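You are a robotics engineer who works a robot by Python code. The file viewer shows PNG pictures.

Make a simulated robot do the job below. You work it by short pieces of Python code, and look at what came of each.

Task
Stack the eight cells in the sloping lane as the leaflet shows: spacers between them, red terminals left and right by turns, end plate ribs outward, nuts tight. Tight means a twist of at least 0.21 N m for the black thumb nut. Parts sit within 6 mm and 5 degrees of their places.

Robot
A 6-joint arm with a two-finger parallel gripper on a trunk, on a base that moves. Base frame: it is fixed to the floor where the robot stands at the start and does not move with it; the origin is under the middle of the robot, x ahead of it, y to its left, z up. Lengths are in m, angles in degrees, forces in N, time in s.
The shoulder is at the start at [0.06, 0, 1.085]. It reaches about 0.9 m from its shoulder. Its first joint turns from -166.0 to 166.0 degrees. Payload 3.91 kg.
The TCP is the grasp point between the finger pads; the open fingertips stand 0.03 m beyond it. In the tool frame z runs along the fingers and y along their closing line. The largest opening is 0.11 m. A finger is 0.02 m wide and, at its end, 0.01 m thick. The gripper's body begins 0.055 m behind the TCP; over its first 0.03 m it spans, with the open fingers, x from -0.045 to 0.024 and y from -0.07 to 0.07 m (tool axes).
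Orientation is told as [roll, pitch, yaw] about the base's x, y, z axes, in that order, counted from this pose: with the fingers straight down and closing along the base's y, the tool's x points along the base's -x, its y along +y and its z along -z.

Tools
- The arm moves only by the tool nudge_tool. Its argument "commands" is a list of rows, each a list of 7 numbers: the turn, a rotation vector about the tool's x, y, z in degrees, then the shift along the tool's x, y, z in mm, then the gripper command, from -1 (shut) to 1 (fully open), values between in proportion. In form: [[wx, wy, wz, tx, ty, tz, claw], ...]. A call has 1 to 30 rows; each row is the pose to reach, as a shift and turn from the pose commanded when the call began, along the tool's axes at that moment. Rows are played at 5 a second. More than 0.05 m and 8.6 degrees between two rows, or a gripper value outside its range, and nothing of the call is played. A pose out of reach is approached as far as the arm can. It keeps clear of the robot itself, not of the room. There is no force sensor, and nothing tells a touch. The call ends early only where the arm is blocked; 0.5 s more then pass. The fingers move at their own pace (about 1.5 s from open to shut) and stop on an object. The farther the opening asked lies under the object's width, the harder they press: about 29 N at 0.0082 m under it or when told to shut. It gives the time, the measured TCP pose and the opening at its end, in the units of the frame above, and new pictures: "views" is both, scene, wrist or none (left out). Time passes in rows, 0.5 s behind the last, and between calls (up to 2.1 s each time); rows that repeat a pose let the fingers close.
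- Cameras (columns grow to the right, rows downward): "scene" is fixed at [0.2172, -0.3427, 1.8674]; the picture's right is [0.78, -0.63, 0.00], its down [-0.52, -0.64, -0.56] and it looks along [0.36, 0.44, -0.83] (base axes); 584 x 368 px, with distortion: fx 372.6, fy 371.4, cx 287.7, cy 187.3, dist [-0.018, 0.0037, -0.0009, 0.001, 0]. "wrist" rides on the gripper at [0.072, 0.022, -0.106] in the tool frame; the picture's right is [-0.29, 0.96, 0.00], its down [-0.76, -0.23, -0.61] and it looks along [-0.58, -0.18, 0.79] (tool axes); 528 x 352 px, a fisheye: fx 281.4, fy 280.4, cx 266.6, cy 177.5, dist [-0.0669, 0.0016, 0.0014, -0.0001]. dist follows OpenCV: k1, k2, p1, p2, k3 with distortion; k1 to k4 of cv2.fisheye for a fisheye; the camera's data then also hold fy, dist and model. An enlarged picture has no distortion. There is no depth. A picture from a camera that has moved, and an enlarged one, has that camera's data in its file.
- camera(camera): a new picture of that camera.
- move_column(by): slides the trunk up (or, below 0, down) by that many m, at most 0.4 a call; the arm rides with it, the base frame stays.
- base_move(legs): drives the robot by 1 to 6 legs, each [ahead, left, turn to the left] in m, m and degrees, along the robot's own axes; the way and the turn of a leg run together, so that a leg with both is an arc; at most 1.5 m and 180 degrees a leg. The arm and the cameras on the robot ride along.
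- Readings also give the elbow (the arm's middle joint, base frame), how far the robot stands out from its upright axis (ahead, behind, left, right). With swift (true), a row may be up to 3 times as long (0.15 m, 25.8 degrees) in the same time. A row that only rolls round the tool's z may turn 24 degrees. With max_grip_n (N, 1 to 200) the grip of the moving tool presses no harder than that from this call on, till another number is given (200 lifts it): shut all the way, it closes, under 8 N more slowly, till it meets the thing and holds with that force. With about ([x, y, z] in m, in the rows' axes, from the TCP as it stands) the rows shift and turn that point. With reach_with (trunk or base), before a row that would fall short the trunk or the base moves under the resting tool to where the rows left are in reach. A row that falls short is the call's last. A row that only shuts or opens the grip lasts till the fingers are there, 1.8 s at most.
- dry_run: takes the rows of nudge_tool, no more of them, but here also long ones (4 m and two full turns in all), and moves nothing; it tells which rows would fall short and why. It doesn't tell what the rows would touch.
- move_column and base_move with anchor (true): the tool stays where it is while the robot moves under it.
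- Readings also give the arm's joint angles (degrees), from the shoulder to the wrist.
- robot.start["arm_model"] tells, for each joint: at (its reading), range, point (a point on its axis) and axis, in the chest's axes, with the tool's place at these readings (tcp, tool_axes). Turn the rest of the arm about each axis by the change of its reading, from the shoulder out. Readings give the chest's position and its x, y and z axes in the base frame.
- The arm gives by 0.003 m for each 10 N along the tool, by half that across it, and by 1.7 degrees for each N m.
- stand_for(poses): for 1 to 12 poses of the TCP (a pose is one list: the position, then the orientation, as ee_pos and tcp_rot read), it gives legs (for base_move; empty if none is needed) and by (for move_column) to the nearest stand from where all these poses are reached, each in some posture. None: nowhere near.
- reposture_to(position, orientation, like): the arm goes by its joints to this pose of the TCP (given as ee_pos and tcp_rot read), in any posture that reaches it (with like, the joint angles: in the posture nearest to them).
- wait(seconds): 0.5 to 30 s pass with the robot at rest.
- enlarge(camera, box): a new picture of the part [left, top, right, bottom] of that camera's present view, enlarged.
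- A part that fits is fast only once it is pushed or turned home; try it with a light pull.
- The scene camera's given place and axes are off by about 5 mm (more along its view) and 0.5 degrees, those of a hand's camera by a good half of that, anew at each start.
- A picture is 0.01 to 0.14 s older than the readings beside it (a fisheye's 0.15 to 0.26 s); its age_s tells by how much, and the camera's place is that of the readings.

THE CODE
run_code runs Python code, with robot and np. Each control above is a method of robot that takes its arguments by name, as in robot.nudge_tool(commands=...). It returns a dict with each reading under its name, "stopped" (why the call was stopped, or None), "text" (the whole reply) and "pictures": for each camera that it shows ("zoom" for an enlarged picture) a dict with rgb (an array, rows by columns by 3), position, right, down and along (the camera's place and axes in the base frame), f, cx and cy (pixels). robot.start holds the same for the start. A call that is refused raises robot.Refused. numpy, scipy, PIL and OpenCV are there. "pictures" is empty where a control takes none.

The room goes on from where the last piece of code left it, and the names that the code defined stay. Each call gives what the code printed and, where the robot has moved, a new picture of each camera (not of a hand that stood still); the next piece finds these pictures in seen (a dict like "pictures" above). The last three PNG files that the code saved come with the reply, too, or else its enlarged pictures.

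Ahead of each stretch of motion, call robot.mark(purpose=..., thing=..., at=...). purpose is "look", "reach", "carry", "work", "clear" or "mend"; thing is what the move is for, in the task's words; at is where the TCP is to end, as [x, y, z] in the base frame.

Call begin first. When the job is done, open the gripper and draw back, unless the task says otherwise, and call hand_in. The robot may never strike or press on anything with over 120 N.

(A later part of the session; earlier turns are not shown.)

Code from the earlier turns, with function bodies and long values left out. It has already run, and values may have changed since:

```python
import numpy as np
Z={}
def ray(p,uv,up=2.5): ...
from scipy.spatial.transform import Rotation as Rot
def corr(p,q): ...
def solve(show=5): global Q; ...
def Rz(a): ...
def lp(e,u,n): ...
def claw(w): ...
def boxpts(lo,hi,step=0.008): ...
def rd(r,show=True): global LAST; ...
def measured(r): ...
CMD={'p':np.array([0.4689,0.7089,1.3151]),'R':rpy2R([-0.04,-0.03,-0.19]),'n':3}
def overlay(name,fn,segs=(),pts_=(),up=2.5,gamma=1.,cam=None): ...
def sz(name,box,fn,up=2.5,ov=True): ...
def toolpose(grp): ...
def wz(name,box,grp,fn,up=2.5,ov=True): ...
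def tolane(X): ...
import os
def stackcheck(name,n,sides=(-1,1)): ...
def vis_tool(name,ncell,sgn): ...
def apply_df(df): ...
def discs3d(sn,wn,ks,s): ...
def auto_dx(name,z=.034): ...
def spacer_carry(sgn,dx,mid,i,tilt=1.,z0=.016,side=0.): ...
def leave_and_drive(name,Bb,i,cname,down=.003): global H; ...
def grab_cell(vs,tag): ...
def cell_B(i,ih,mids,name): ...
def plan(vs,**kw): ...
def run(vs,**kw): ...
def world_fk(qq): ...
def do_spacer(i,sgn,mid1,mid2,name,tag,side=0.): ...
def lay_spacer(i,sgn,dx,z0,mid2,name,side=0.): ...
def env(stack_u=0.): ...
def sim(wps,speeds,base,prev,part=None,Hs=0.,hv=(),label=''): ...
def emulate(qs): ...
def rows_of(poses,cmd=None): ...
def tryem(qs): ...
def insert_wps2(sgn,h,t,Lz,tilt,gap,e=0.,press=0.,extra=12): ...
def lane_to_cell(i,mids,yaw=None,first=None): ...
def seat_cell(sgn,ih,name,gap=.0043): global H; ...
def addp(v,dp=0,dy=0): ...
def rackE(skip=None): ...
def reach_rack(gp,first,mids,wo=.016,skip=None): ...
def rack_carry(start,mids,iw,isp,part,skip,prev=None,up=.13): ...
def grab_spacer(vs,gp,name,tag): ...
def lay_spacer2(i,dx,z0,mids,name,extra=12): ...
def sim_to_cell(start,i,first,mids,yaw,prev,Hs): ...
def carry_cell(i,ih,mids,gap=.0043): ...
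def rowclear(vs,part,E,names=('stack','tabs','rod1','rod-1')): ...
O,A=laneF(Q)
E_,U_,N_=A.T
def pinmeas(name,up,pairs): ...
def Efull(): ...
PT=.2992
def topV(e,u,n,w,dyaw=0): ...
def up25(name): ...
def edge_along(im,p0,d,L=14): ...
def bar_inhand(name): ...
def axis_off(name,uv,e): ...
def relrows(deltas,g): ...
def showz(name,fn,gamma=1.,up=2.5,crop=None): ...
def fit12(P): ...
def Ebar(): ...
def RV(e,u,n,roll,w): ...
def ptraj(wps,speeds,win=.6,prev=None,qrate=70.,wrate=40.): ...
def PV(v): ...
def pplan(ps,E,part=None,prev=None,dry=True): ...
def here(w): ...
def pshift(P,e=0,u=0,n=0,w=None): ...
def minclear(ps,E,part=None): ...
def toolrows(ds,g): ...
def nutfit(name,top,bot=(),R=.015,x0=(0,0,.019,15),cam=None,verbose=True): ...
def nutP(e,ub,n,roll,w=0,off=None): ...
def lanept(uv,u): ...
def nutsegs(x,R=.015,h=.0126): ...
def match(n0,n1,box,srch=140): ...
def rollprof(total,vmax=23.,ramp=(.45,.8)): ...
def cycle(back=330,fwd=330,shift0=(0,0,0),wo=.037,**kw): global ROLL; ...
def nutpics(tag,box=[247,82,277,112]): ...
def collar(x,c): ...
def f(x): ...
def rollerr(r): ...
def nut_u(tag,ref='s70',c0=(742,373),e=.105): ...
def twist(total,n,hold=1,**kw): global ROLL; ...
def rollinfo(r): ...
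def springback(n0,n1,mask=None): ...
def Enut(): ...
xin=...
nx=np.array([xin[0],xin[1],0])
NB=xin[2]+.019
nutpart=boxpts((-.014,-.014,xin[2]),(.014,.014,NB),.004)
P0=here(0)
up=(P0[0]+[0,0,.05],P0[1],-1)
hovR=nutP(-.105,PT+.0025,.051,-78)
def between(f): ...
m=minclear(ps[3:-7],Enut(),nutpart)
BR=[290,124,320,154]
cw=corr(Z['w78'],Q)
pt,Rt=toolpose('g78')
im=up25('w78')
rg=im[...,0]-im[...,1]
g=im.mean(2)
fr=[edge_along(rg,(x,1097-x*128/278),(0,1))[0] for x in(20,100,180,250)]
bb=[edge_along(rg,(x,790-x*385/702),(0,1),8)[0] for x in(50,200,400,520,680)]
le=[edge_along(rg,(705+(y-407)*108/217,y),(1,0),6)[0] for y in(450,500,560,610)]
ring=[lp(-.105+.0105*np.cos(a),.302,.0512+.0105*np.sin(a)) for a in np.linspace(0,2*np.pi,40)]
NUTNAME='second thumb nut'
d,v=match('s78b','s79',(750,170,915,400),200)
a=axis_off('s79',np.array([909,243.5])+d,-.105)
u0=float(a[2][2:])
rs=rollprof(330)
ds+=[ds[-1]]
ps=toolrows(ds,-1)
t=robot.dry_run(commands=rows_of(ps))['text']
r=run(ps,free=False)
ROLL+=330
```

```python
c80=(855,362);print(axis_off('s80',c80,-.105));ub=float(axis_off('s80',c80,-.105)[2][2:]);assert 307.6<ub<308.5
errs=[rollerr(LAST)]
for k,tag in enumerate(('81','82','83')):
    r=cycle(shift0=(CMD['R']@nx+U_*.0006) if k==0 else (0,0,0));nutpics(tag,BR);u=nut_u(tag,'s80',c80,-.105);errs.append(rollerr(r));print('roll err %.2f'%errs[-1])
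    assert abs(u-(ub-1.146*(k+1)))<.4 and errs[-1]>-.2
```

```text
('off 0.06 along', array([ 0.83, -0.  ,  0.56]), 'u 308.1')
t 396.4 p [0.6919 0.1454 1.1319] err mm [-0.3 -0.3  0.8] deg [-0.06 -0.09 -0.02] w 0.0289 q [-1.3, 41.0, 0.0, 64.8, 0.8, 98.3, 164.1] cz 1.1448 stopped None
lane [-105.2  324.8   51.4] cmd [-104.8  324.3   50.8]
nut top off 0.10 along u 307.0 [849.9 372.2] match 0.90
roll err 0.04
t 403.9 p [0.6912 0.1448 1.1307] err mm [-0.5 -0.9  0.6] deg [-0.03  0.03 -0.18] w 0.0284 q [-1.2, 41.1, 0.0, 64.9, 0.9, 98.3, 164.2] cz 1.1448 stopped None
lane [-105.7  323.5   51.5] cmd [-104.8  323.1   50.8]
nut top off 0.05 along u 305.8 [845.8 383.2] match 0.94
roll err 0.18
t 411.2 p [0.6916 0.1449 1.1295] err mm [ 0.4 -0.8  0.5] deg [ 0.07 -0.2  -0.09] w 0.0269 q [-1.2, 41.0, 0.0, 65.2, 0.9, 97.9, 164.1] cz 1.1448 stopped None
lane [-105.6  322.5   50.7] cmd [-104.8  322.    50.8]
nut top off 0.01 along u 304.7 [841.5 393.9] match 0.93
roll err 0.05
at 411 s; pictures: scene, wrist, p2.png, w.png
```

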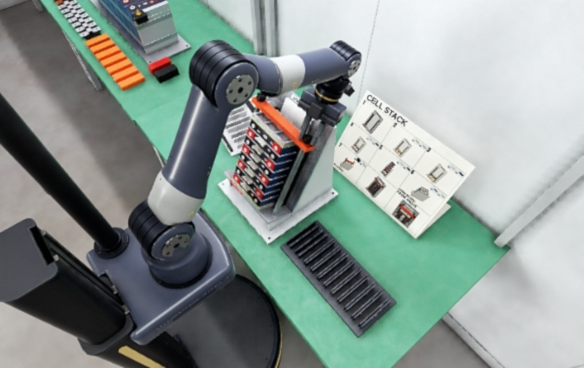

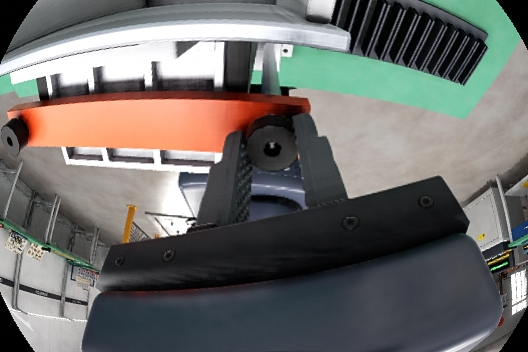

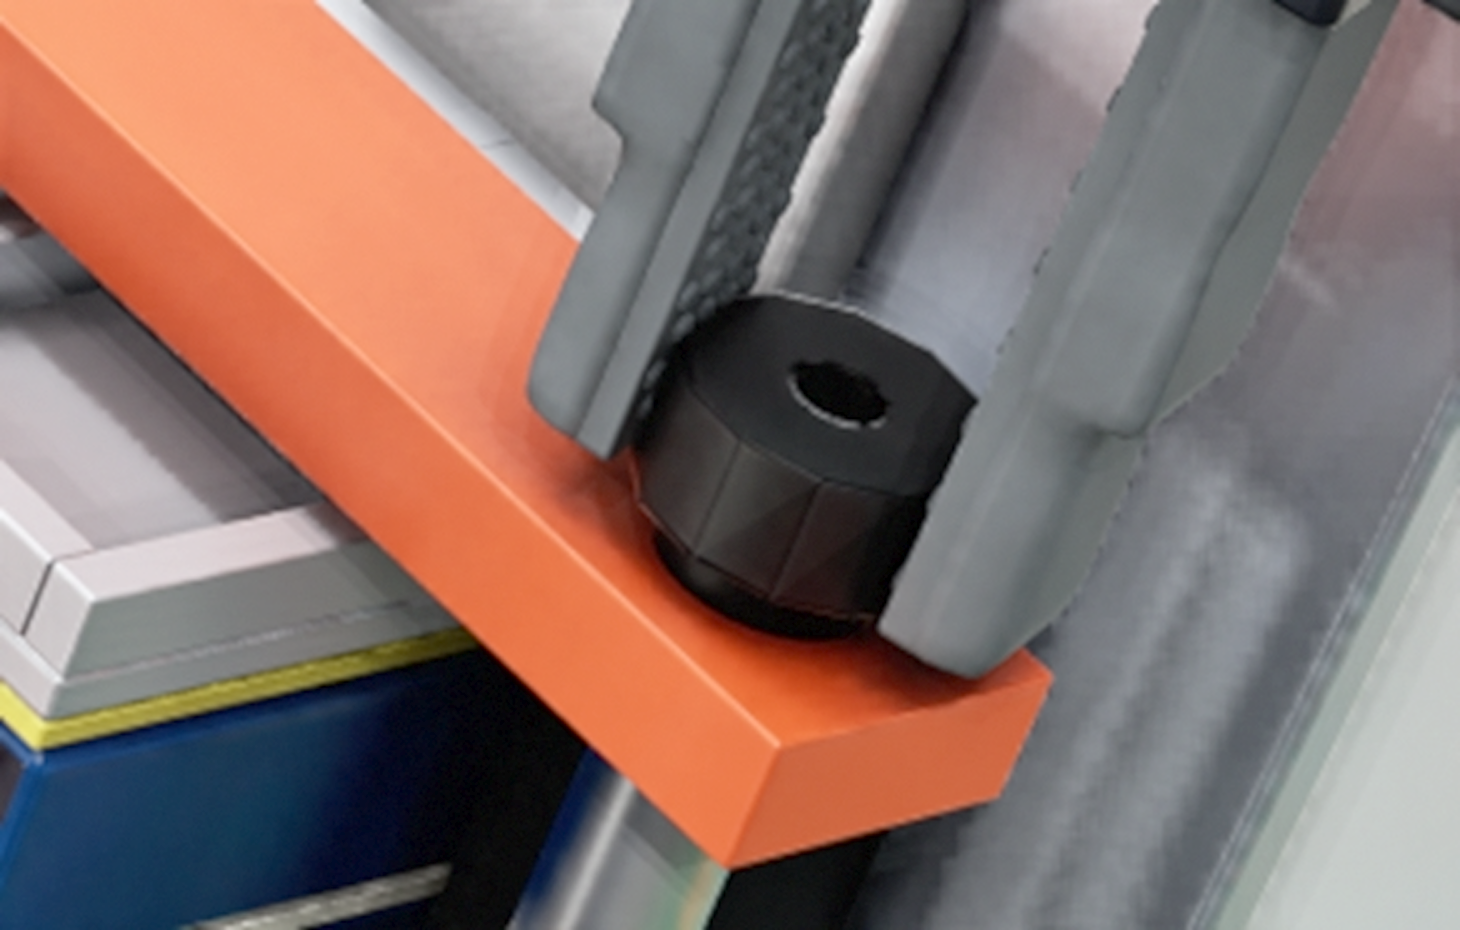

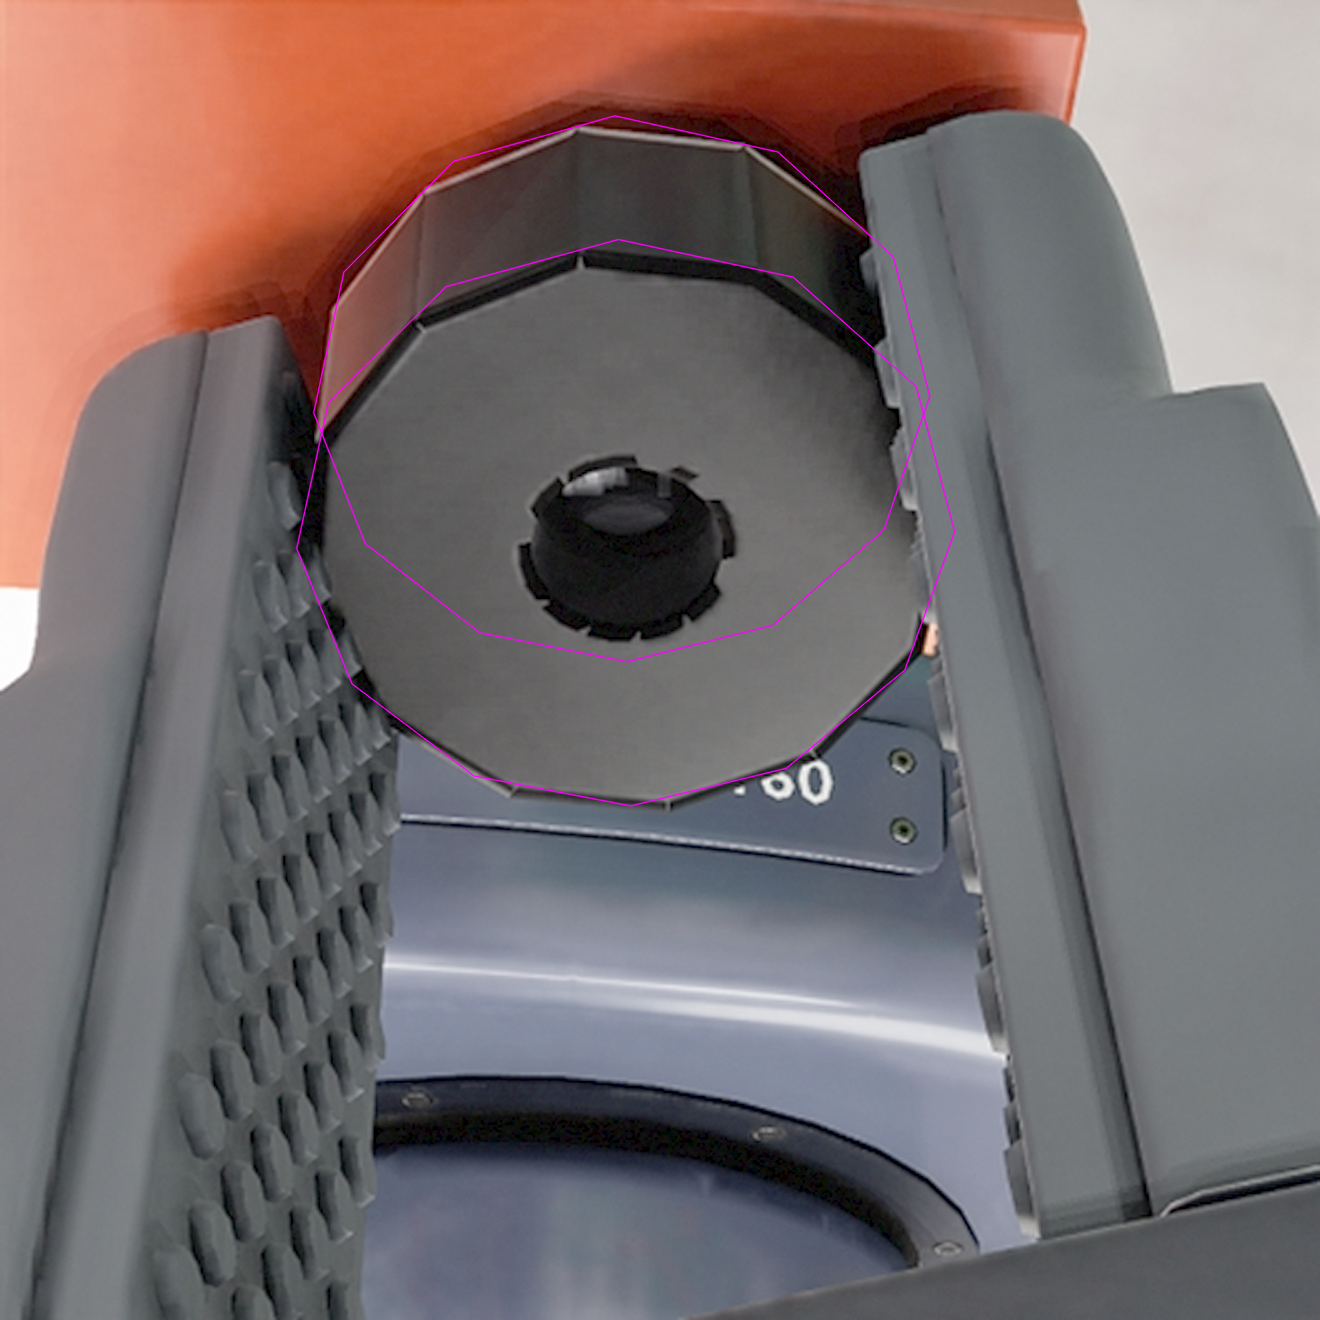

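```python
p0,R0_=CMD['p'].copy(),CMD['R'].copy();back=246;wo=.037
ps=[(p0,R0_,claw(wo))]+[(p0,R0_@Rz(-back*k/11),claw(wo)) for k in range(1,12)]
ps+=[ps[-1],(p0,ps[-1][1],-1)]
fw=[18,41,64,87,110,133,152,166,176,183,188,192,192]
ps+=[(p0-U_*.00125*a/360,R0_@Rz(-back+a),-1) for a in fw]
t=robot.dry_run(commands=rows_of(ps))['text'];assert t.startswith('every'),t
robot.mark(purpose='work',thing=NUTNAME,at=[float(v) for v in ps[-1][0]])
r=run(ps,free=False);ROLL+=192-back;rollinfo(r);print('free-running',np.round(errs,2))
nutpics('84',BR);wz('w84_far',[30,20,200,220],'g84','t.png',ov=False);wz('w84_far2',[330,20,500,220],'g84','t.png',ov=False);os.remove('t.png')
```

```text
t 417.7 p [0.6907 0.1461 1.1285] err mm [-0.2  0.4  0.1] deg [ 0.36 -0.07  0.51] w 0.0269 q [-1.3, 41.1, 0.0, 65.2, 1.0, 97.9, 109.5] cz 1.1448 stopped None
roll err by source [-0.64, -0.62, -0.59] fused -0.62
free-running [0.22 0.04 0.18 0.05]
at 418 s; pictures: scene, wrist, p2.png, w.png
```

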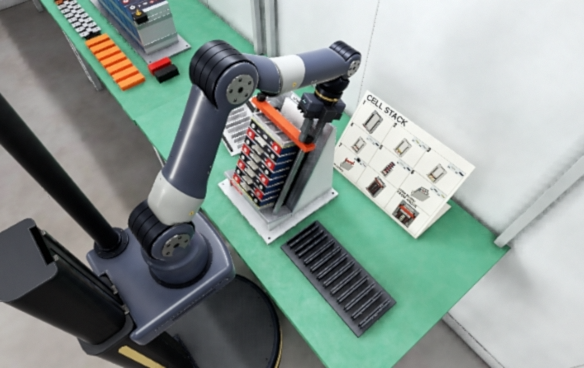

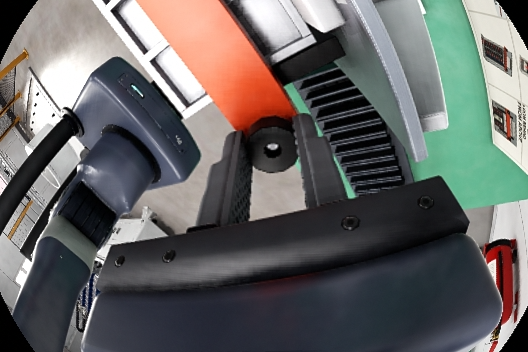

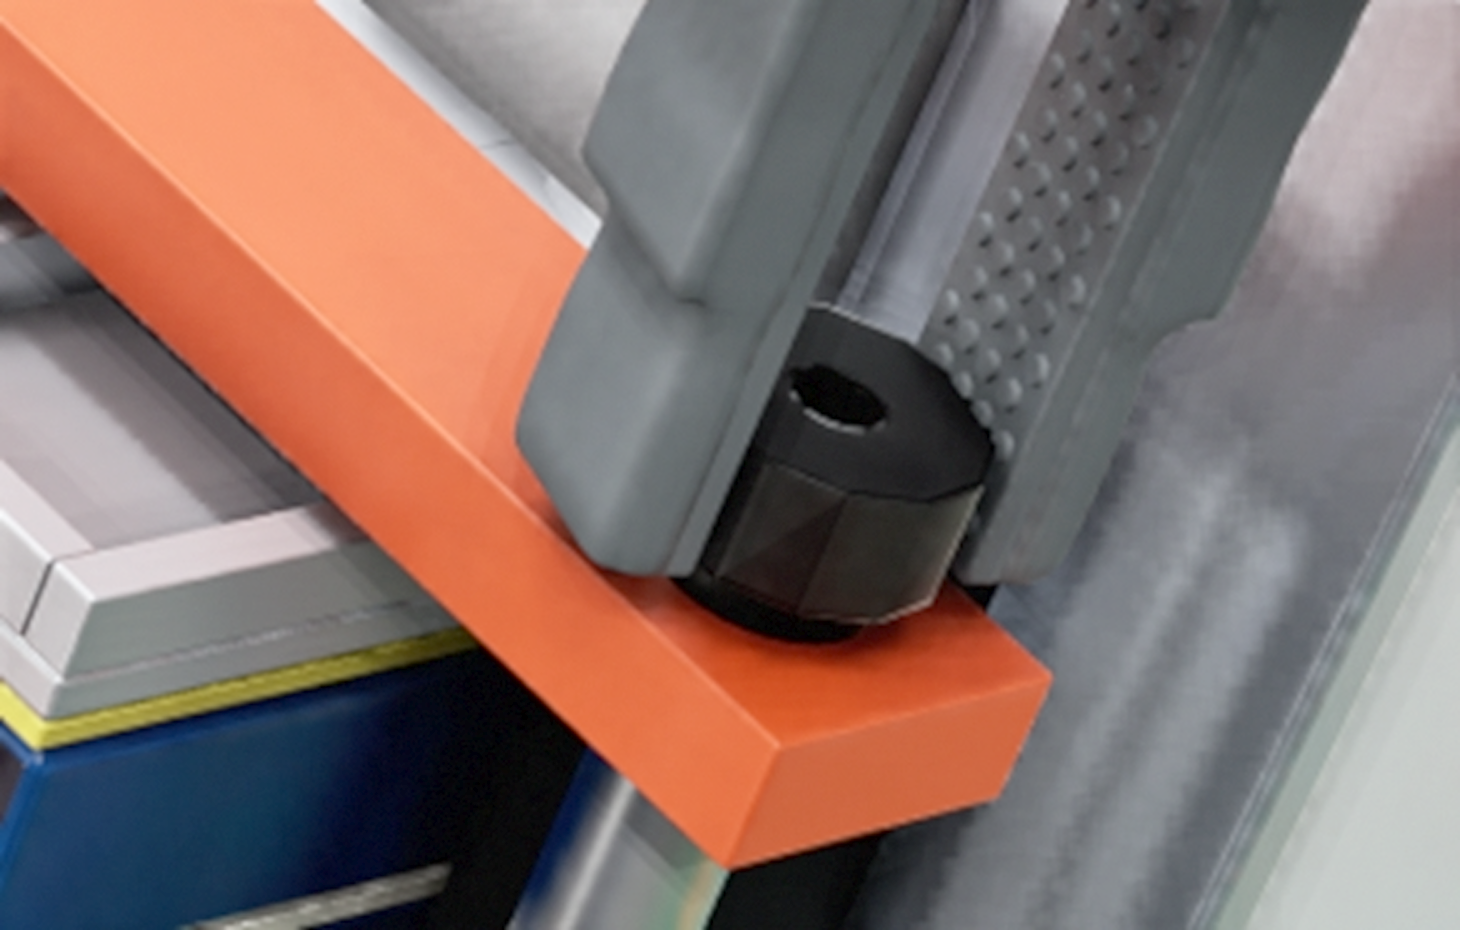

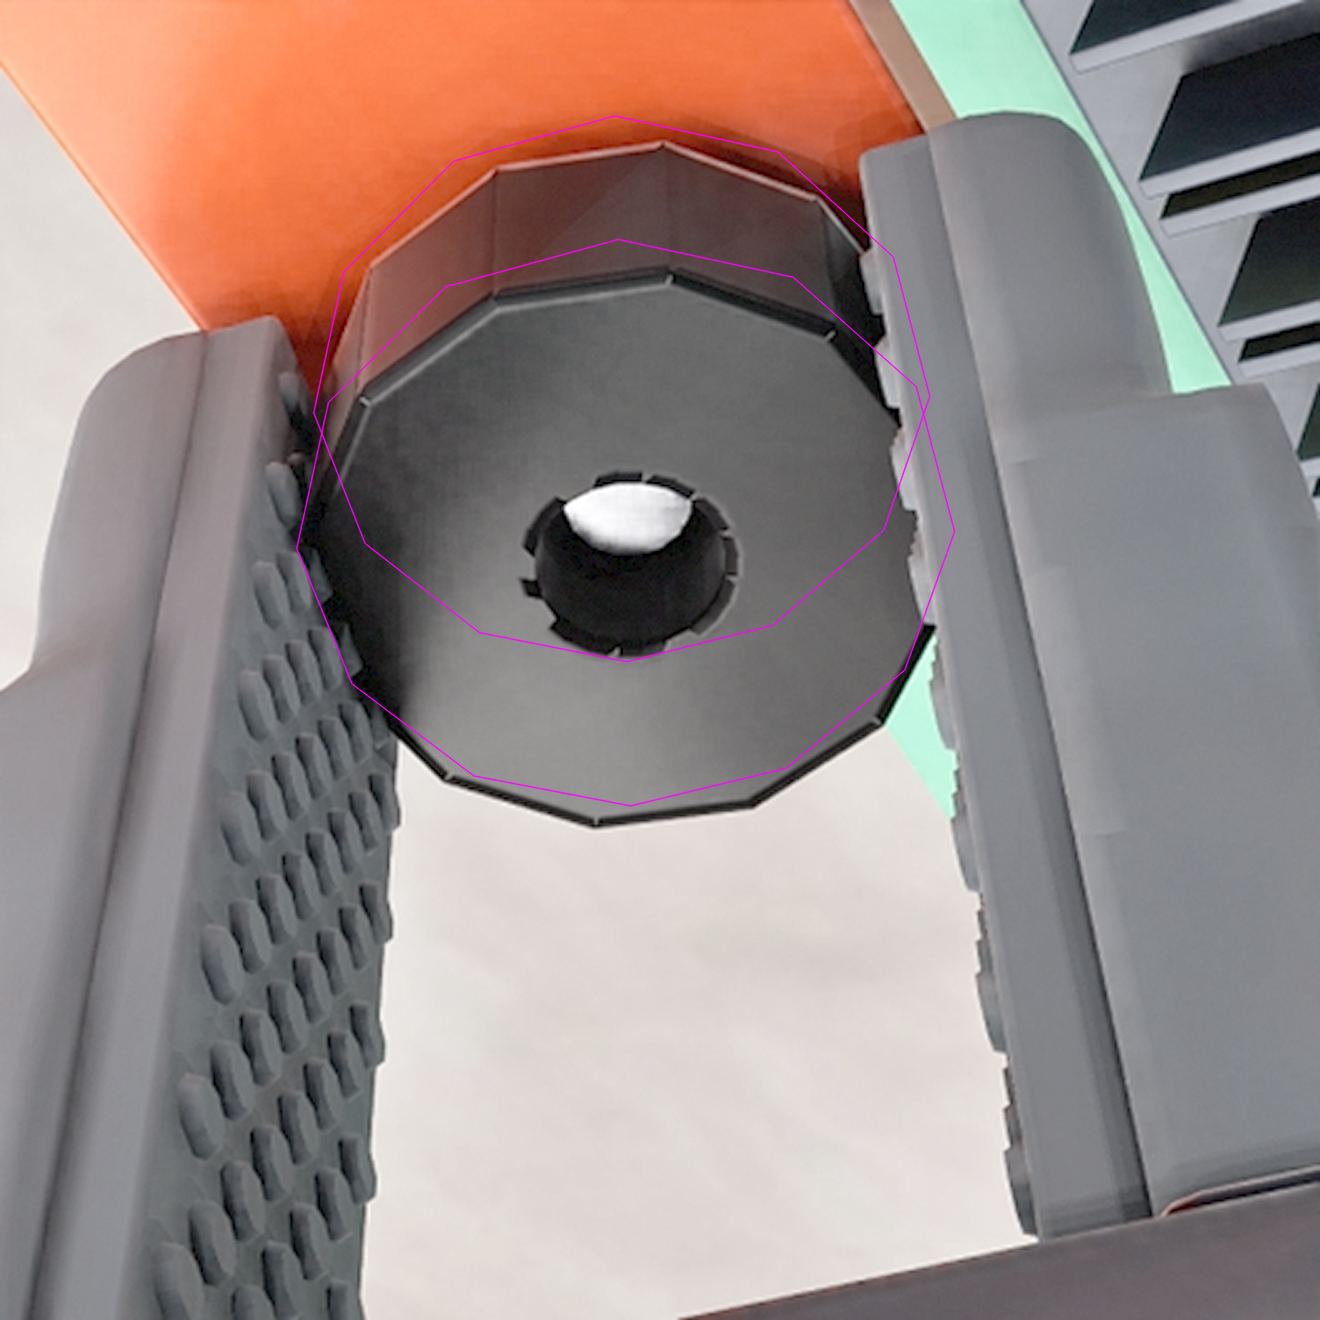

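```python
e0=rollerr(LAST)
robot.mark(purpose='clear',thing='second thumb nut',at=[float(v) for v in lp(-.10,.375,.17)])
r=run(toolrows([(0,0,0,0)]*3,claw(.046)),free=False);rollinfo(r);print('spring-back %.2f deg = %.2f N m'%(rollerr(r)-e0,(rollerr(r)-e0)/1.7))
nutpics('85',BR);wz('w85_far2',[330,20,500,220],'g85','t.png',ov=False);os.remove('t.png')
x=springback('w84_far2','w85_far2')
print(axis_off('s85',(838,399),-.105),axis_off('s76',(733.5,399),.105))
```

```text
t 418.9 p [0.6913 0.1456 1.1285] err mm [ 0.4 -0.1  0.1] deg [ 0.22 -0.01 -0.18] w 0.0459 q [-1.2, 41.2, 0.0, 65.1, 1.1, 98.0, 110.1] cz 1.1448 stopped None
roll err by source [0.13, 0.02, 0.09] fused 0.08
spring-back 0.69 deg = 0.41 N m
167 points; turn [-0.2   0.39  2.95] shift [-2.84 -1.96 -0.04] median res 0.51 -> 1.74 N m
('off 0.12 along', array([ 0.83, -0.  ,  0.56]), 'u 304.1') ('off 0.14 along', array([ 0.72, -0.  ,  0.69]), 'u 304.0')
at 419 s; pictures: scene, wrist, p2.png, w.png
```

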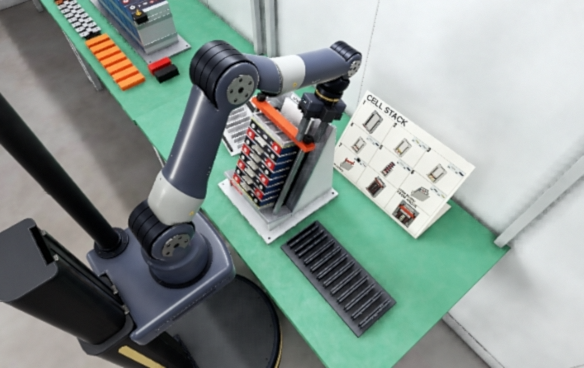

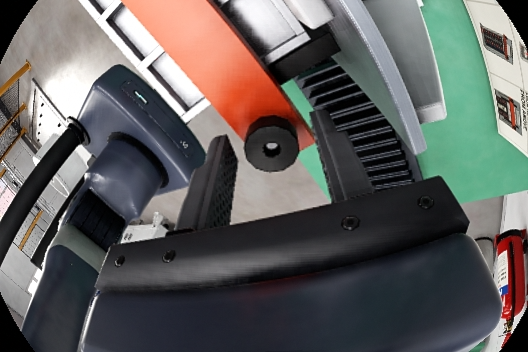

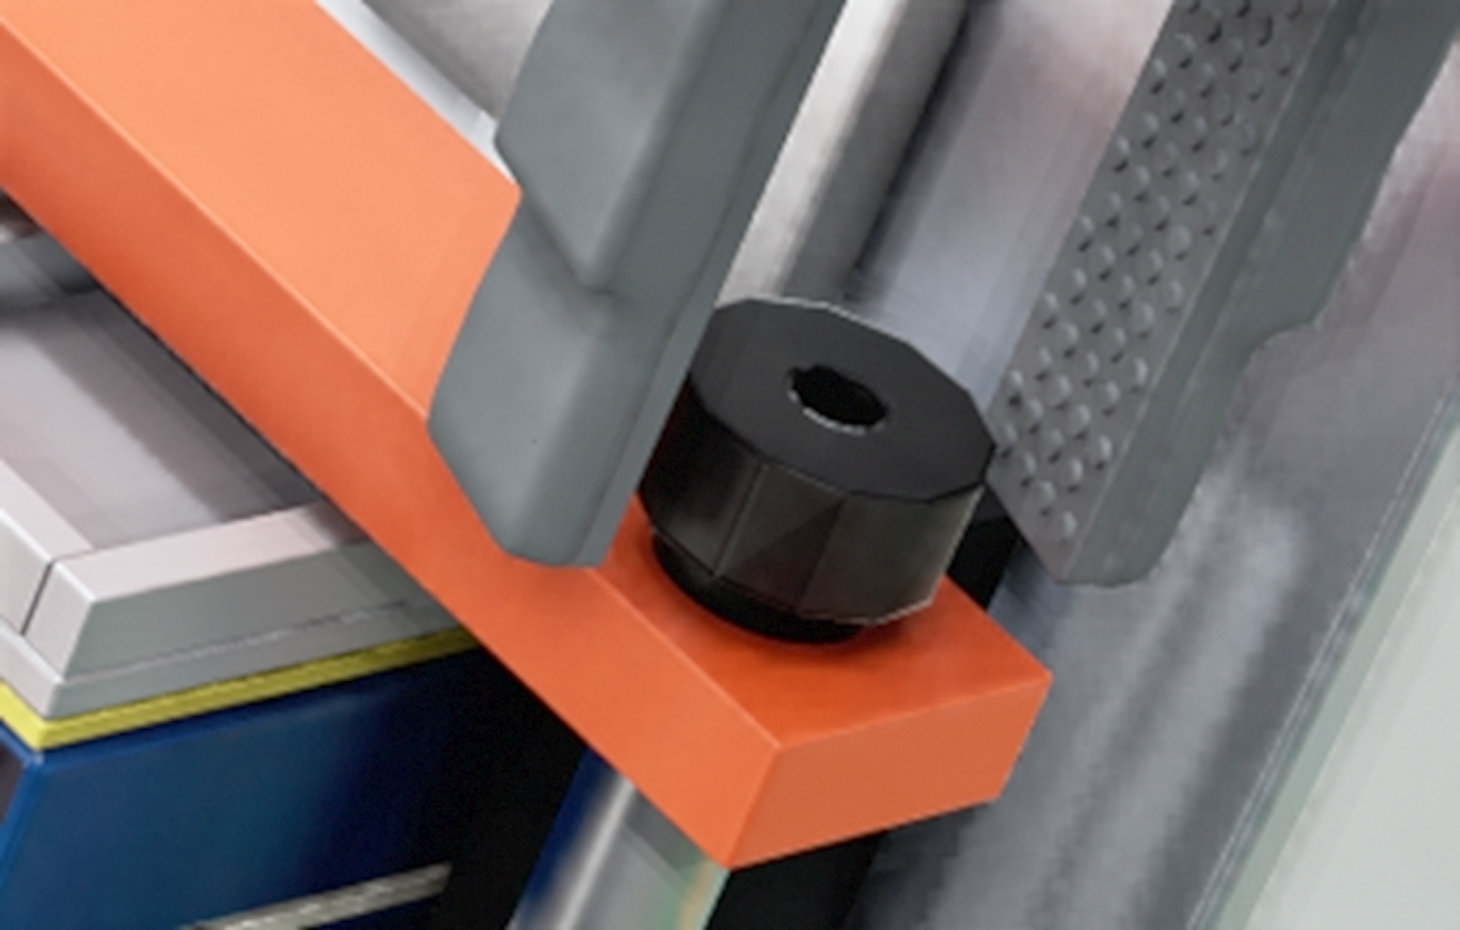

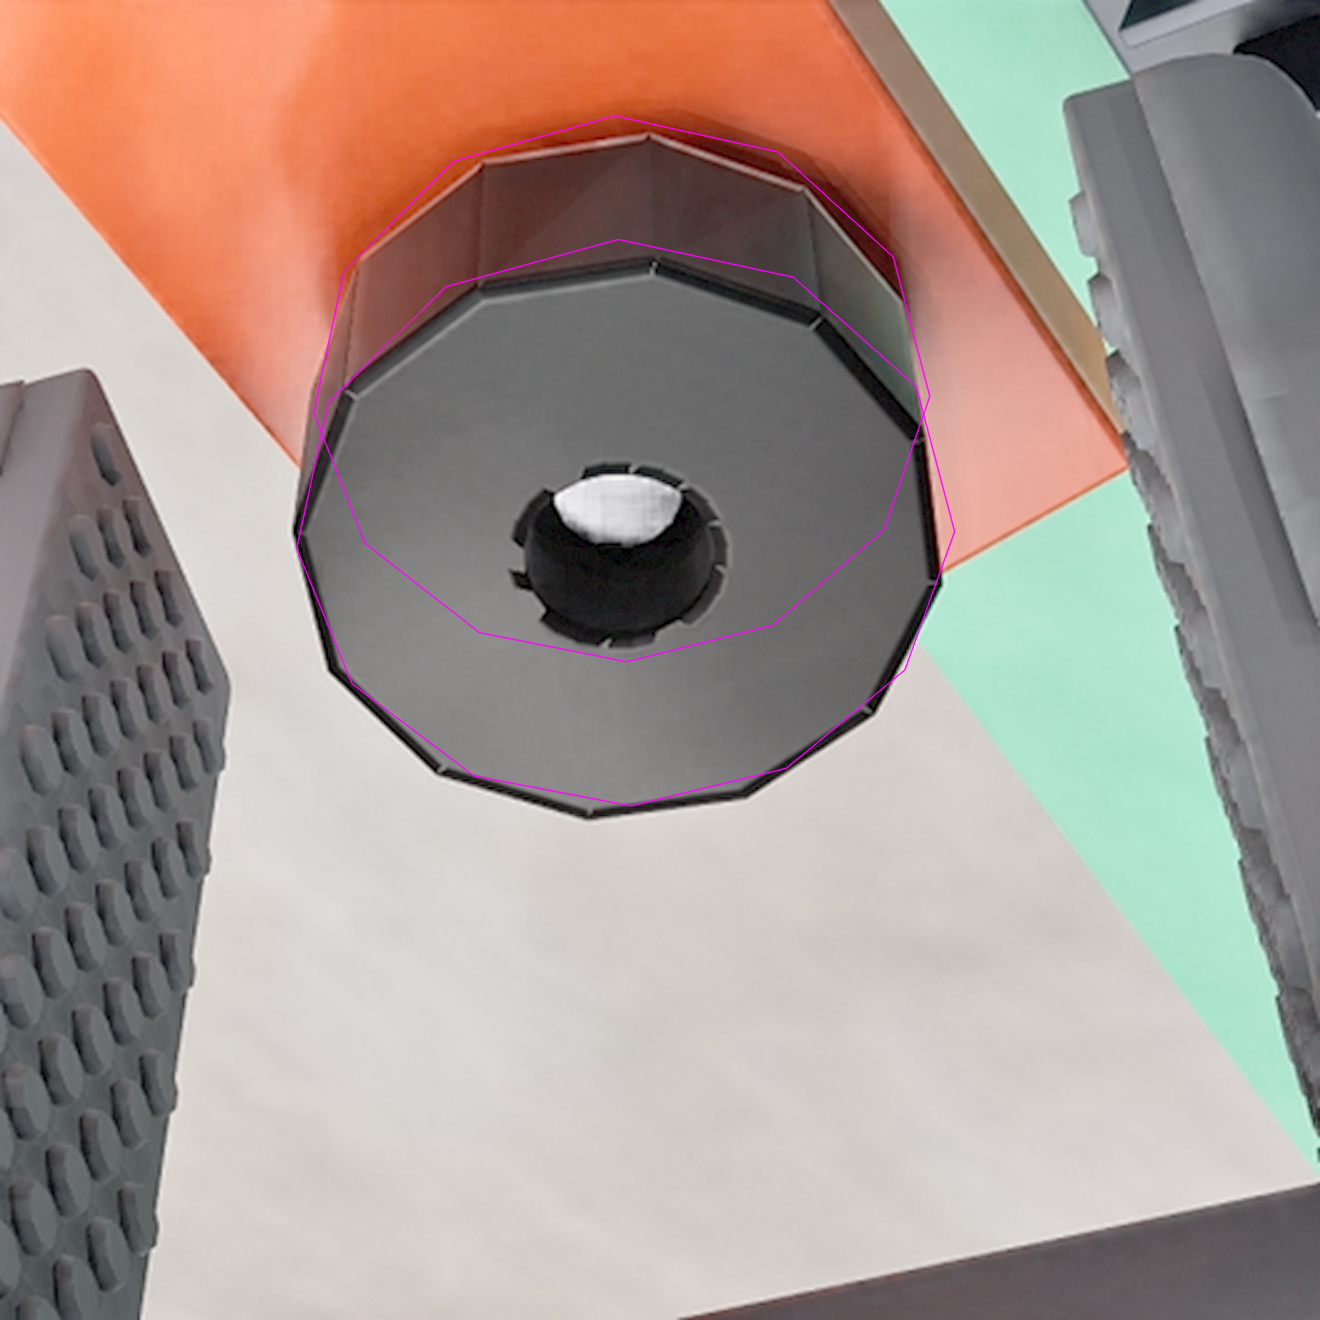

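```python
P0=here(.046);o2=pshift(P0,u=.035,w=.055)
Rend=Rot.from_rotvec(np.radians(-14)*np.array([0,1.,0])).as_matrix()@P0[1]
end=(lp(-.105,.425,.115),Rend,1.)
ps=ptraj([P0,o2,end],[.10,.16],win=.5);ps+=[ps[-1]]
E=Enut();E['nutR']=(lp(-.105,.2945,.051),A,np.array([.011,.0095,.011]))
q=pplan(ps,E);print(Rend[:,2],end[0])
robot.mark(purpose='clear',thing='second thumb nut',at=[float(v) for v in end[0]])
r=run(ps,free=False)
sz('s86',[205,85,335,245],'f0.png',up=2.5,ov=False)
sz('s86_lo',[232,160,292,215],'f1.png',up=2.5,ov=False)
sz('s86_hi',[240,90,325,170],'f2.png',up=2.5,ov=False)
stackcheck('s86_lo',3);stackcheck('s86',8)
```

```text
rows 8 qmin [ -2.  26.   0.  60.   1.  98. 110.] qmax [ -1.  41.   0.  65.   1. 103. 110.] dqmax [0. 5. 0. 3. 0. 2. 0.]
  near: {'fingers/back': (np.float64(20.6), 1), 'fingers/rail-1': (np.float64(29.0), 0), 'fingers/rod-1': (np.float64(12.8), 0), 'fingers/stack': (np.float64(26.5), 0), 'fingers/bar': (np.float64(8.9), 0), 'fingers/nutR': (np.float64(9.5), 0)}
[-0.1791  0.0051 -0.9838] [0.675  0.1458 1.2493]
t 420.7 p [0.6752 0.1449 1.2494] err mm [ 0.1 -0.8  0.1] deg [-0.08  0.12 -0.22] w 0.11 q [-1.4, 26.0, 0.0, 64.7, 0.6, 99.7, 110.5] cz 1.1448 stopped None
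cell 1 side -1 u 30.4 n 102.8 area 2427
cell 1 side 1 u 30.2 n 102.7 area 2052
cell 2 side -1 u 60.4 n 103.2 area 2456
cell 2 side 1 u 60.2 n 103.1 area 2141
cell 3 side -1 u 89.5 n 102.4 area 2446
cell 3 side 1 u 89.4 n 102.3 area 2092
cell 1 side -1 u 31.4 n 103.2 area 346
cell 1 side 1 u 31.1 n 103.2 area 276
cell 2 side -1 u 60.6 n 107.9 area 677
cell 2 side 1 u 61.0 n 103.6 area 295
cell 3 side -1 u 89.5 n 102.4 area 357
cell 3 side 1 u 89.5 n 102.6 area 300
cell 4 side -1 u 120.1 n 103.5 area 354
cell 4 side 1 u 119.7 n 103.1 area 327
cell 5 side -1 u 149.3 n 103.0 area 389
cell 5 side 1 u 149.2 n 103.1 area 318
cell 6 side -1 u 179.6 n 103.6 area 391
cell 6 side 1 u 179.2 n 103.2 area 348
cell 7 side -1 u 209.2 n 103.5 area 417
cell 7 side 1 u 208.9 n 103.1 area 360
cell 8 side -1 u 238.4 n 102.6 area 418
cell 8 side 1 u 238.1 n 102.3 area 388
at 421 s; pictures: scene, wrist, f0.png, f1.png, f2.png
```

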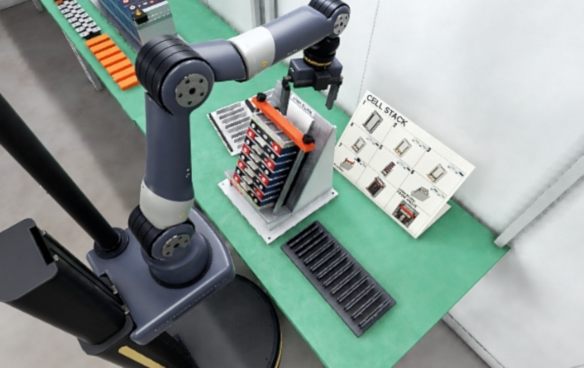

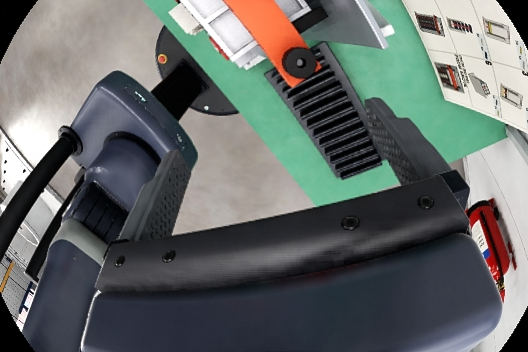

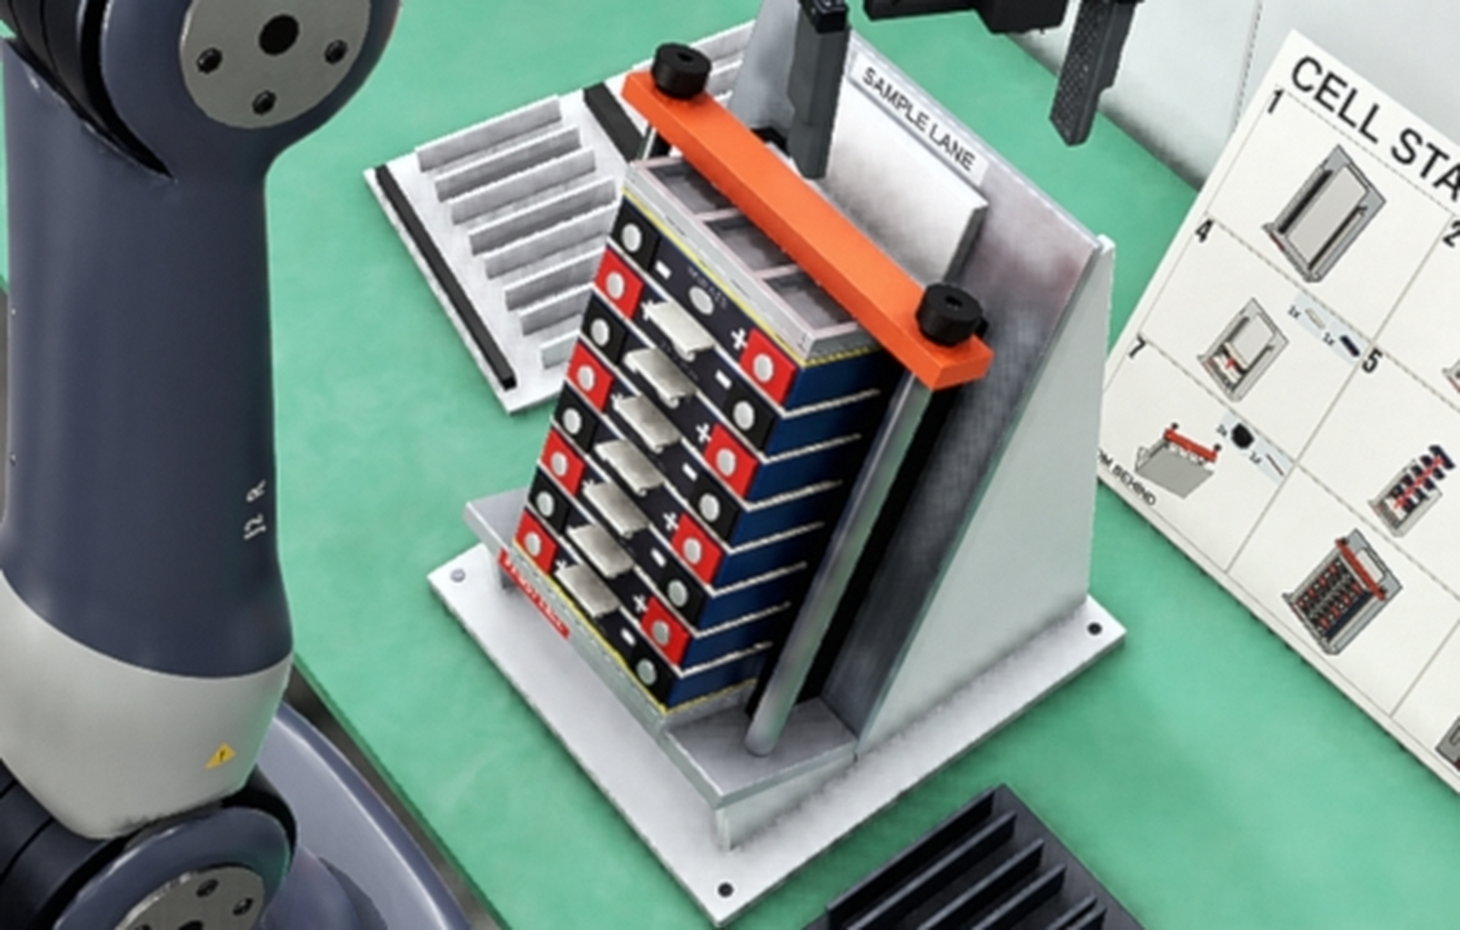

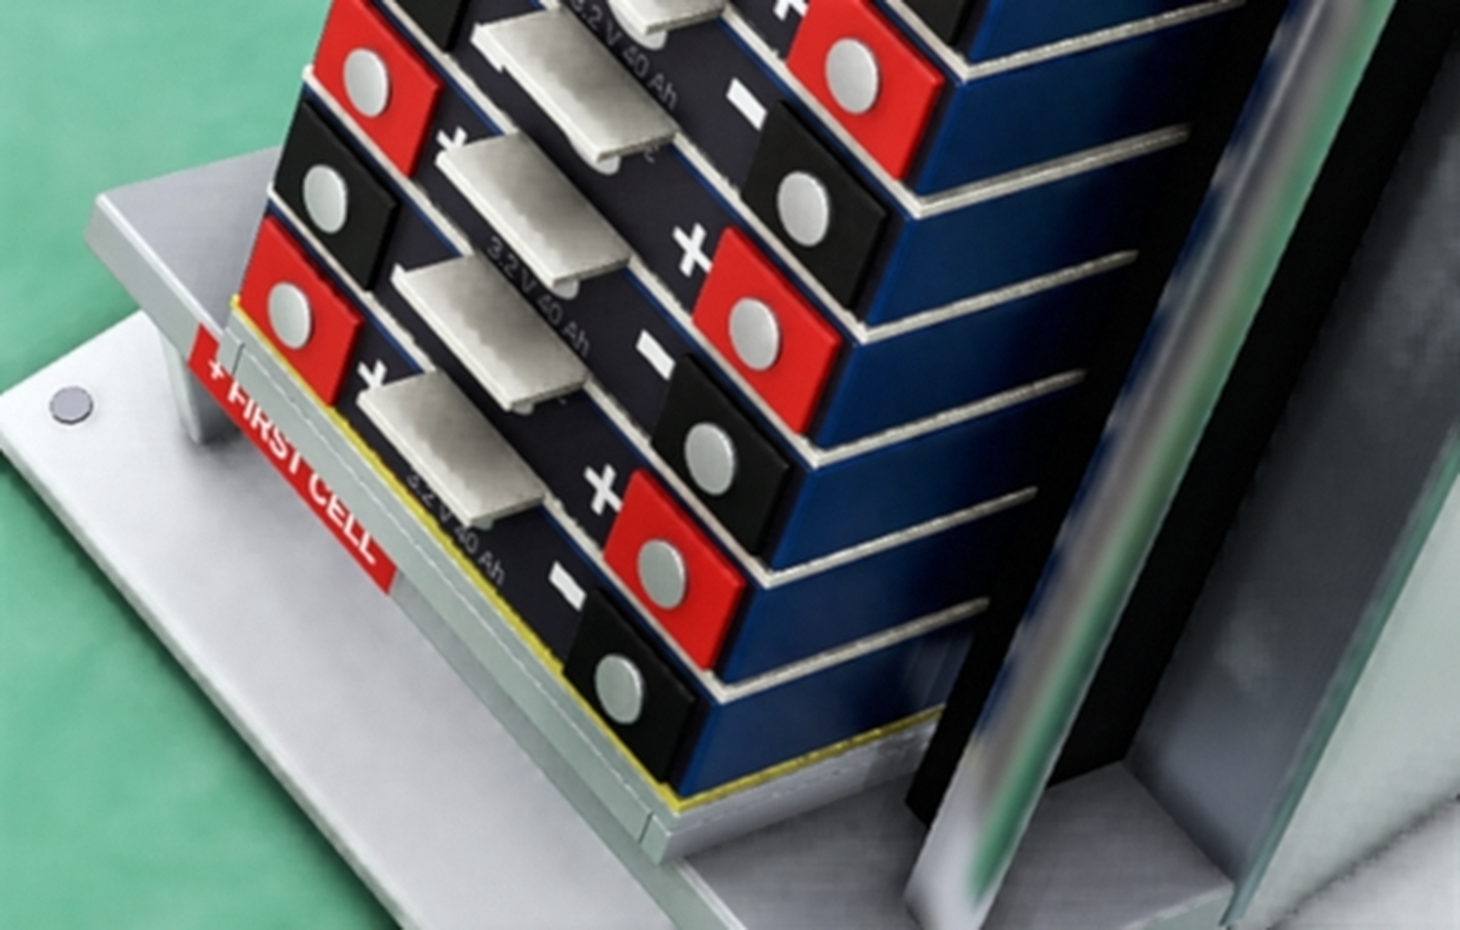

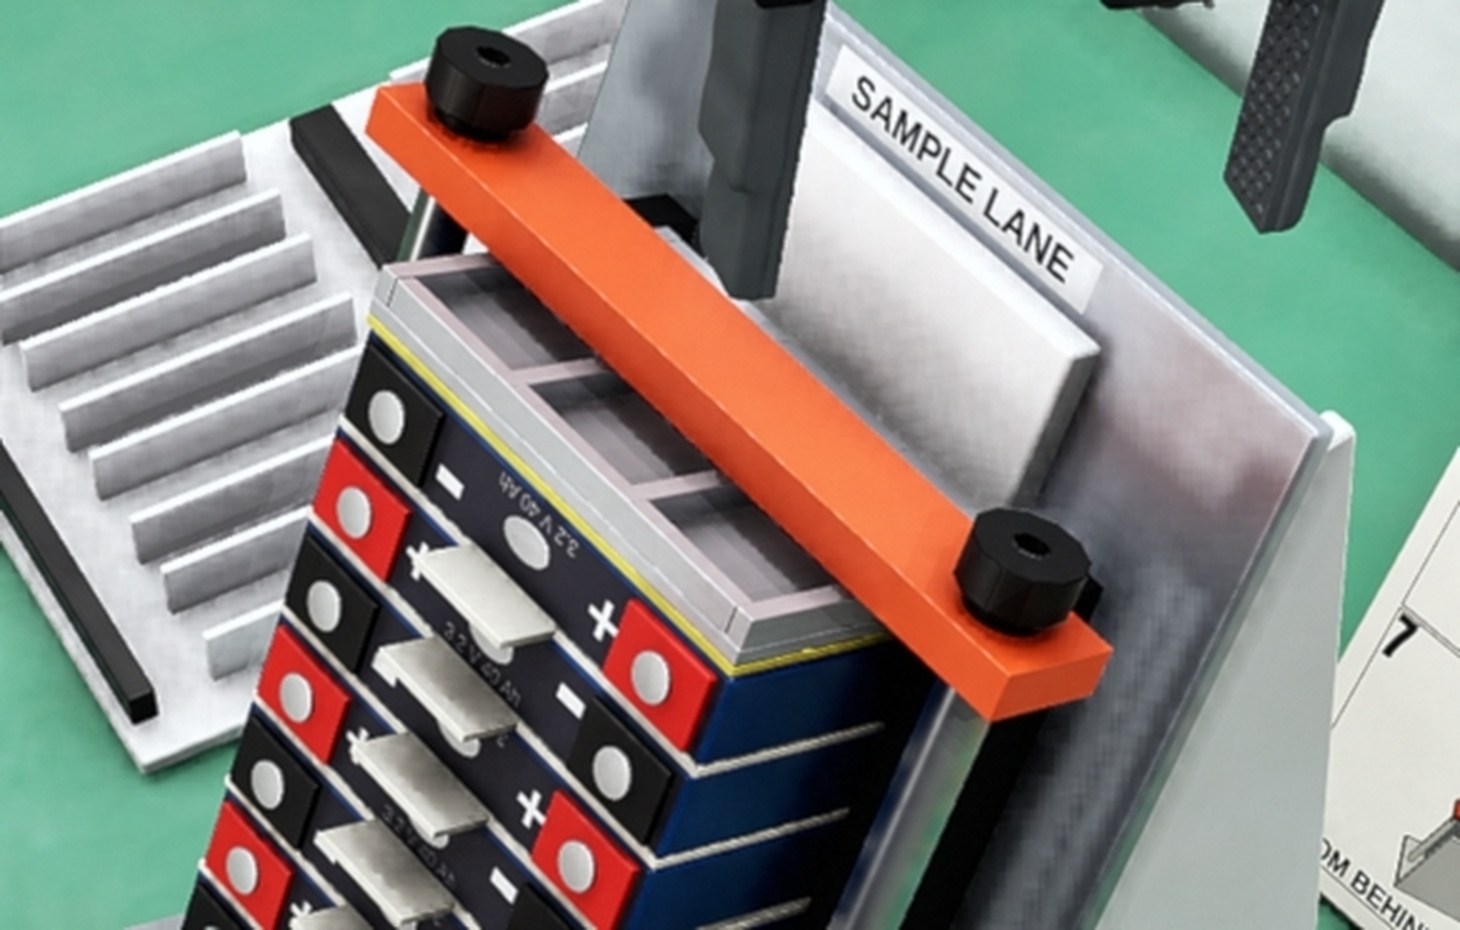

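Request:
hand_in()

```text
Handed in.
```

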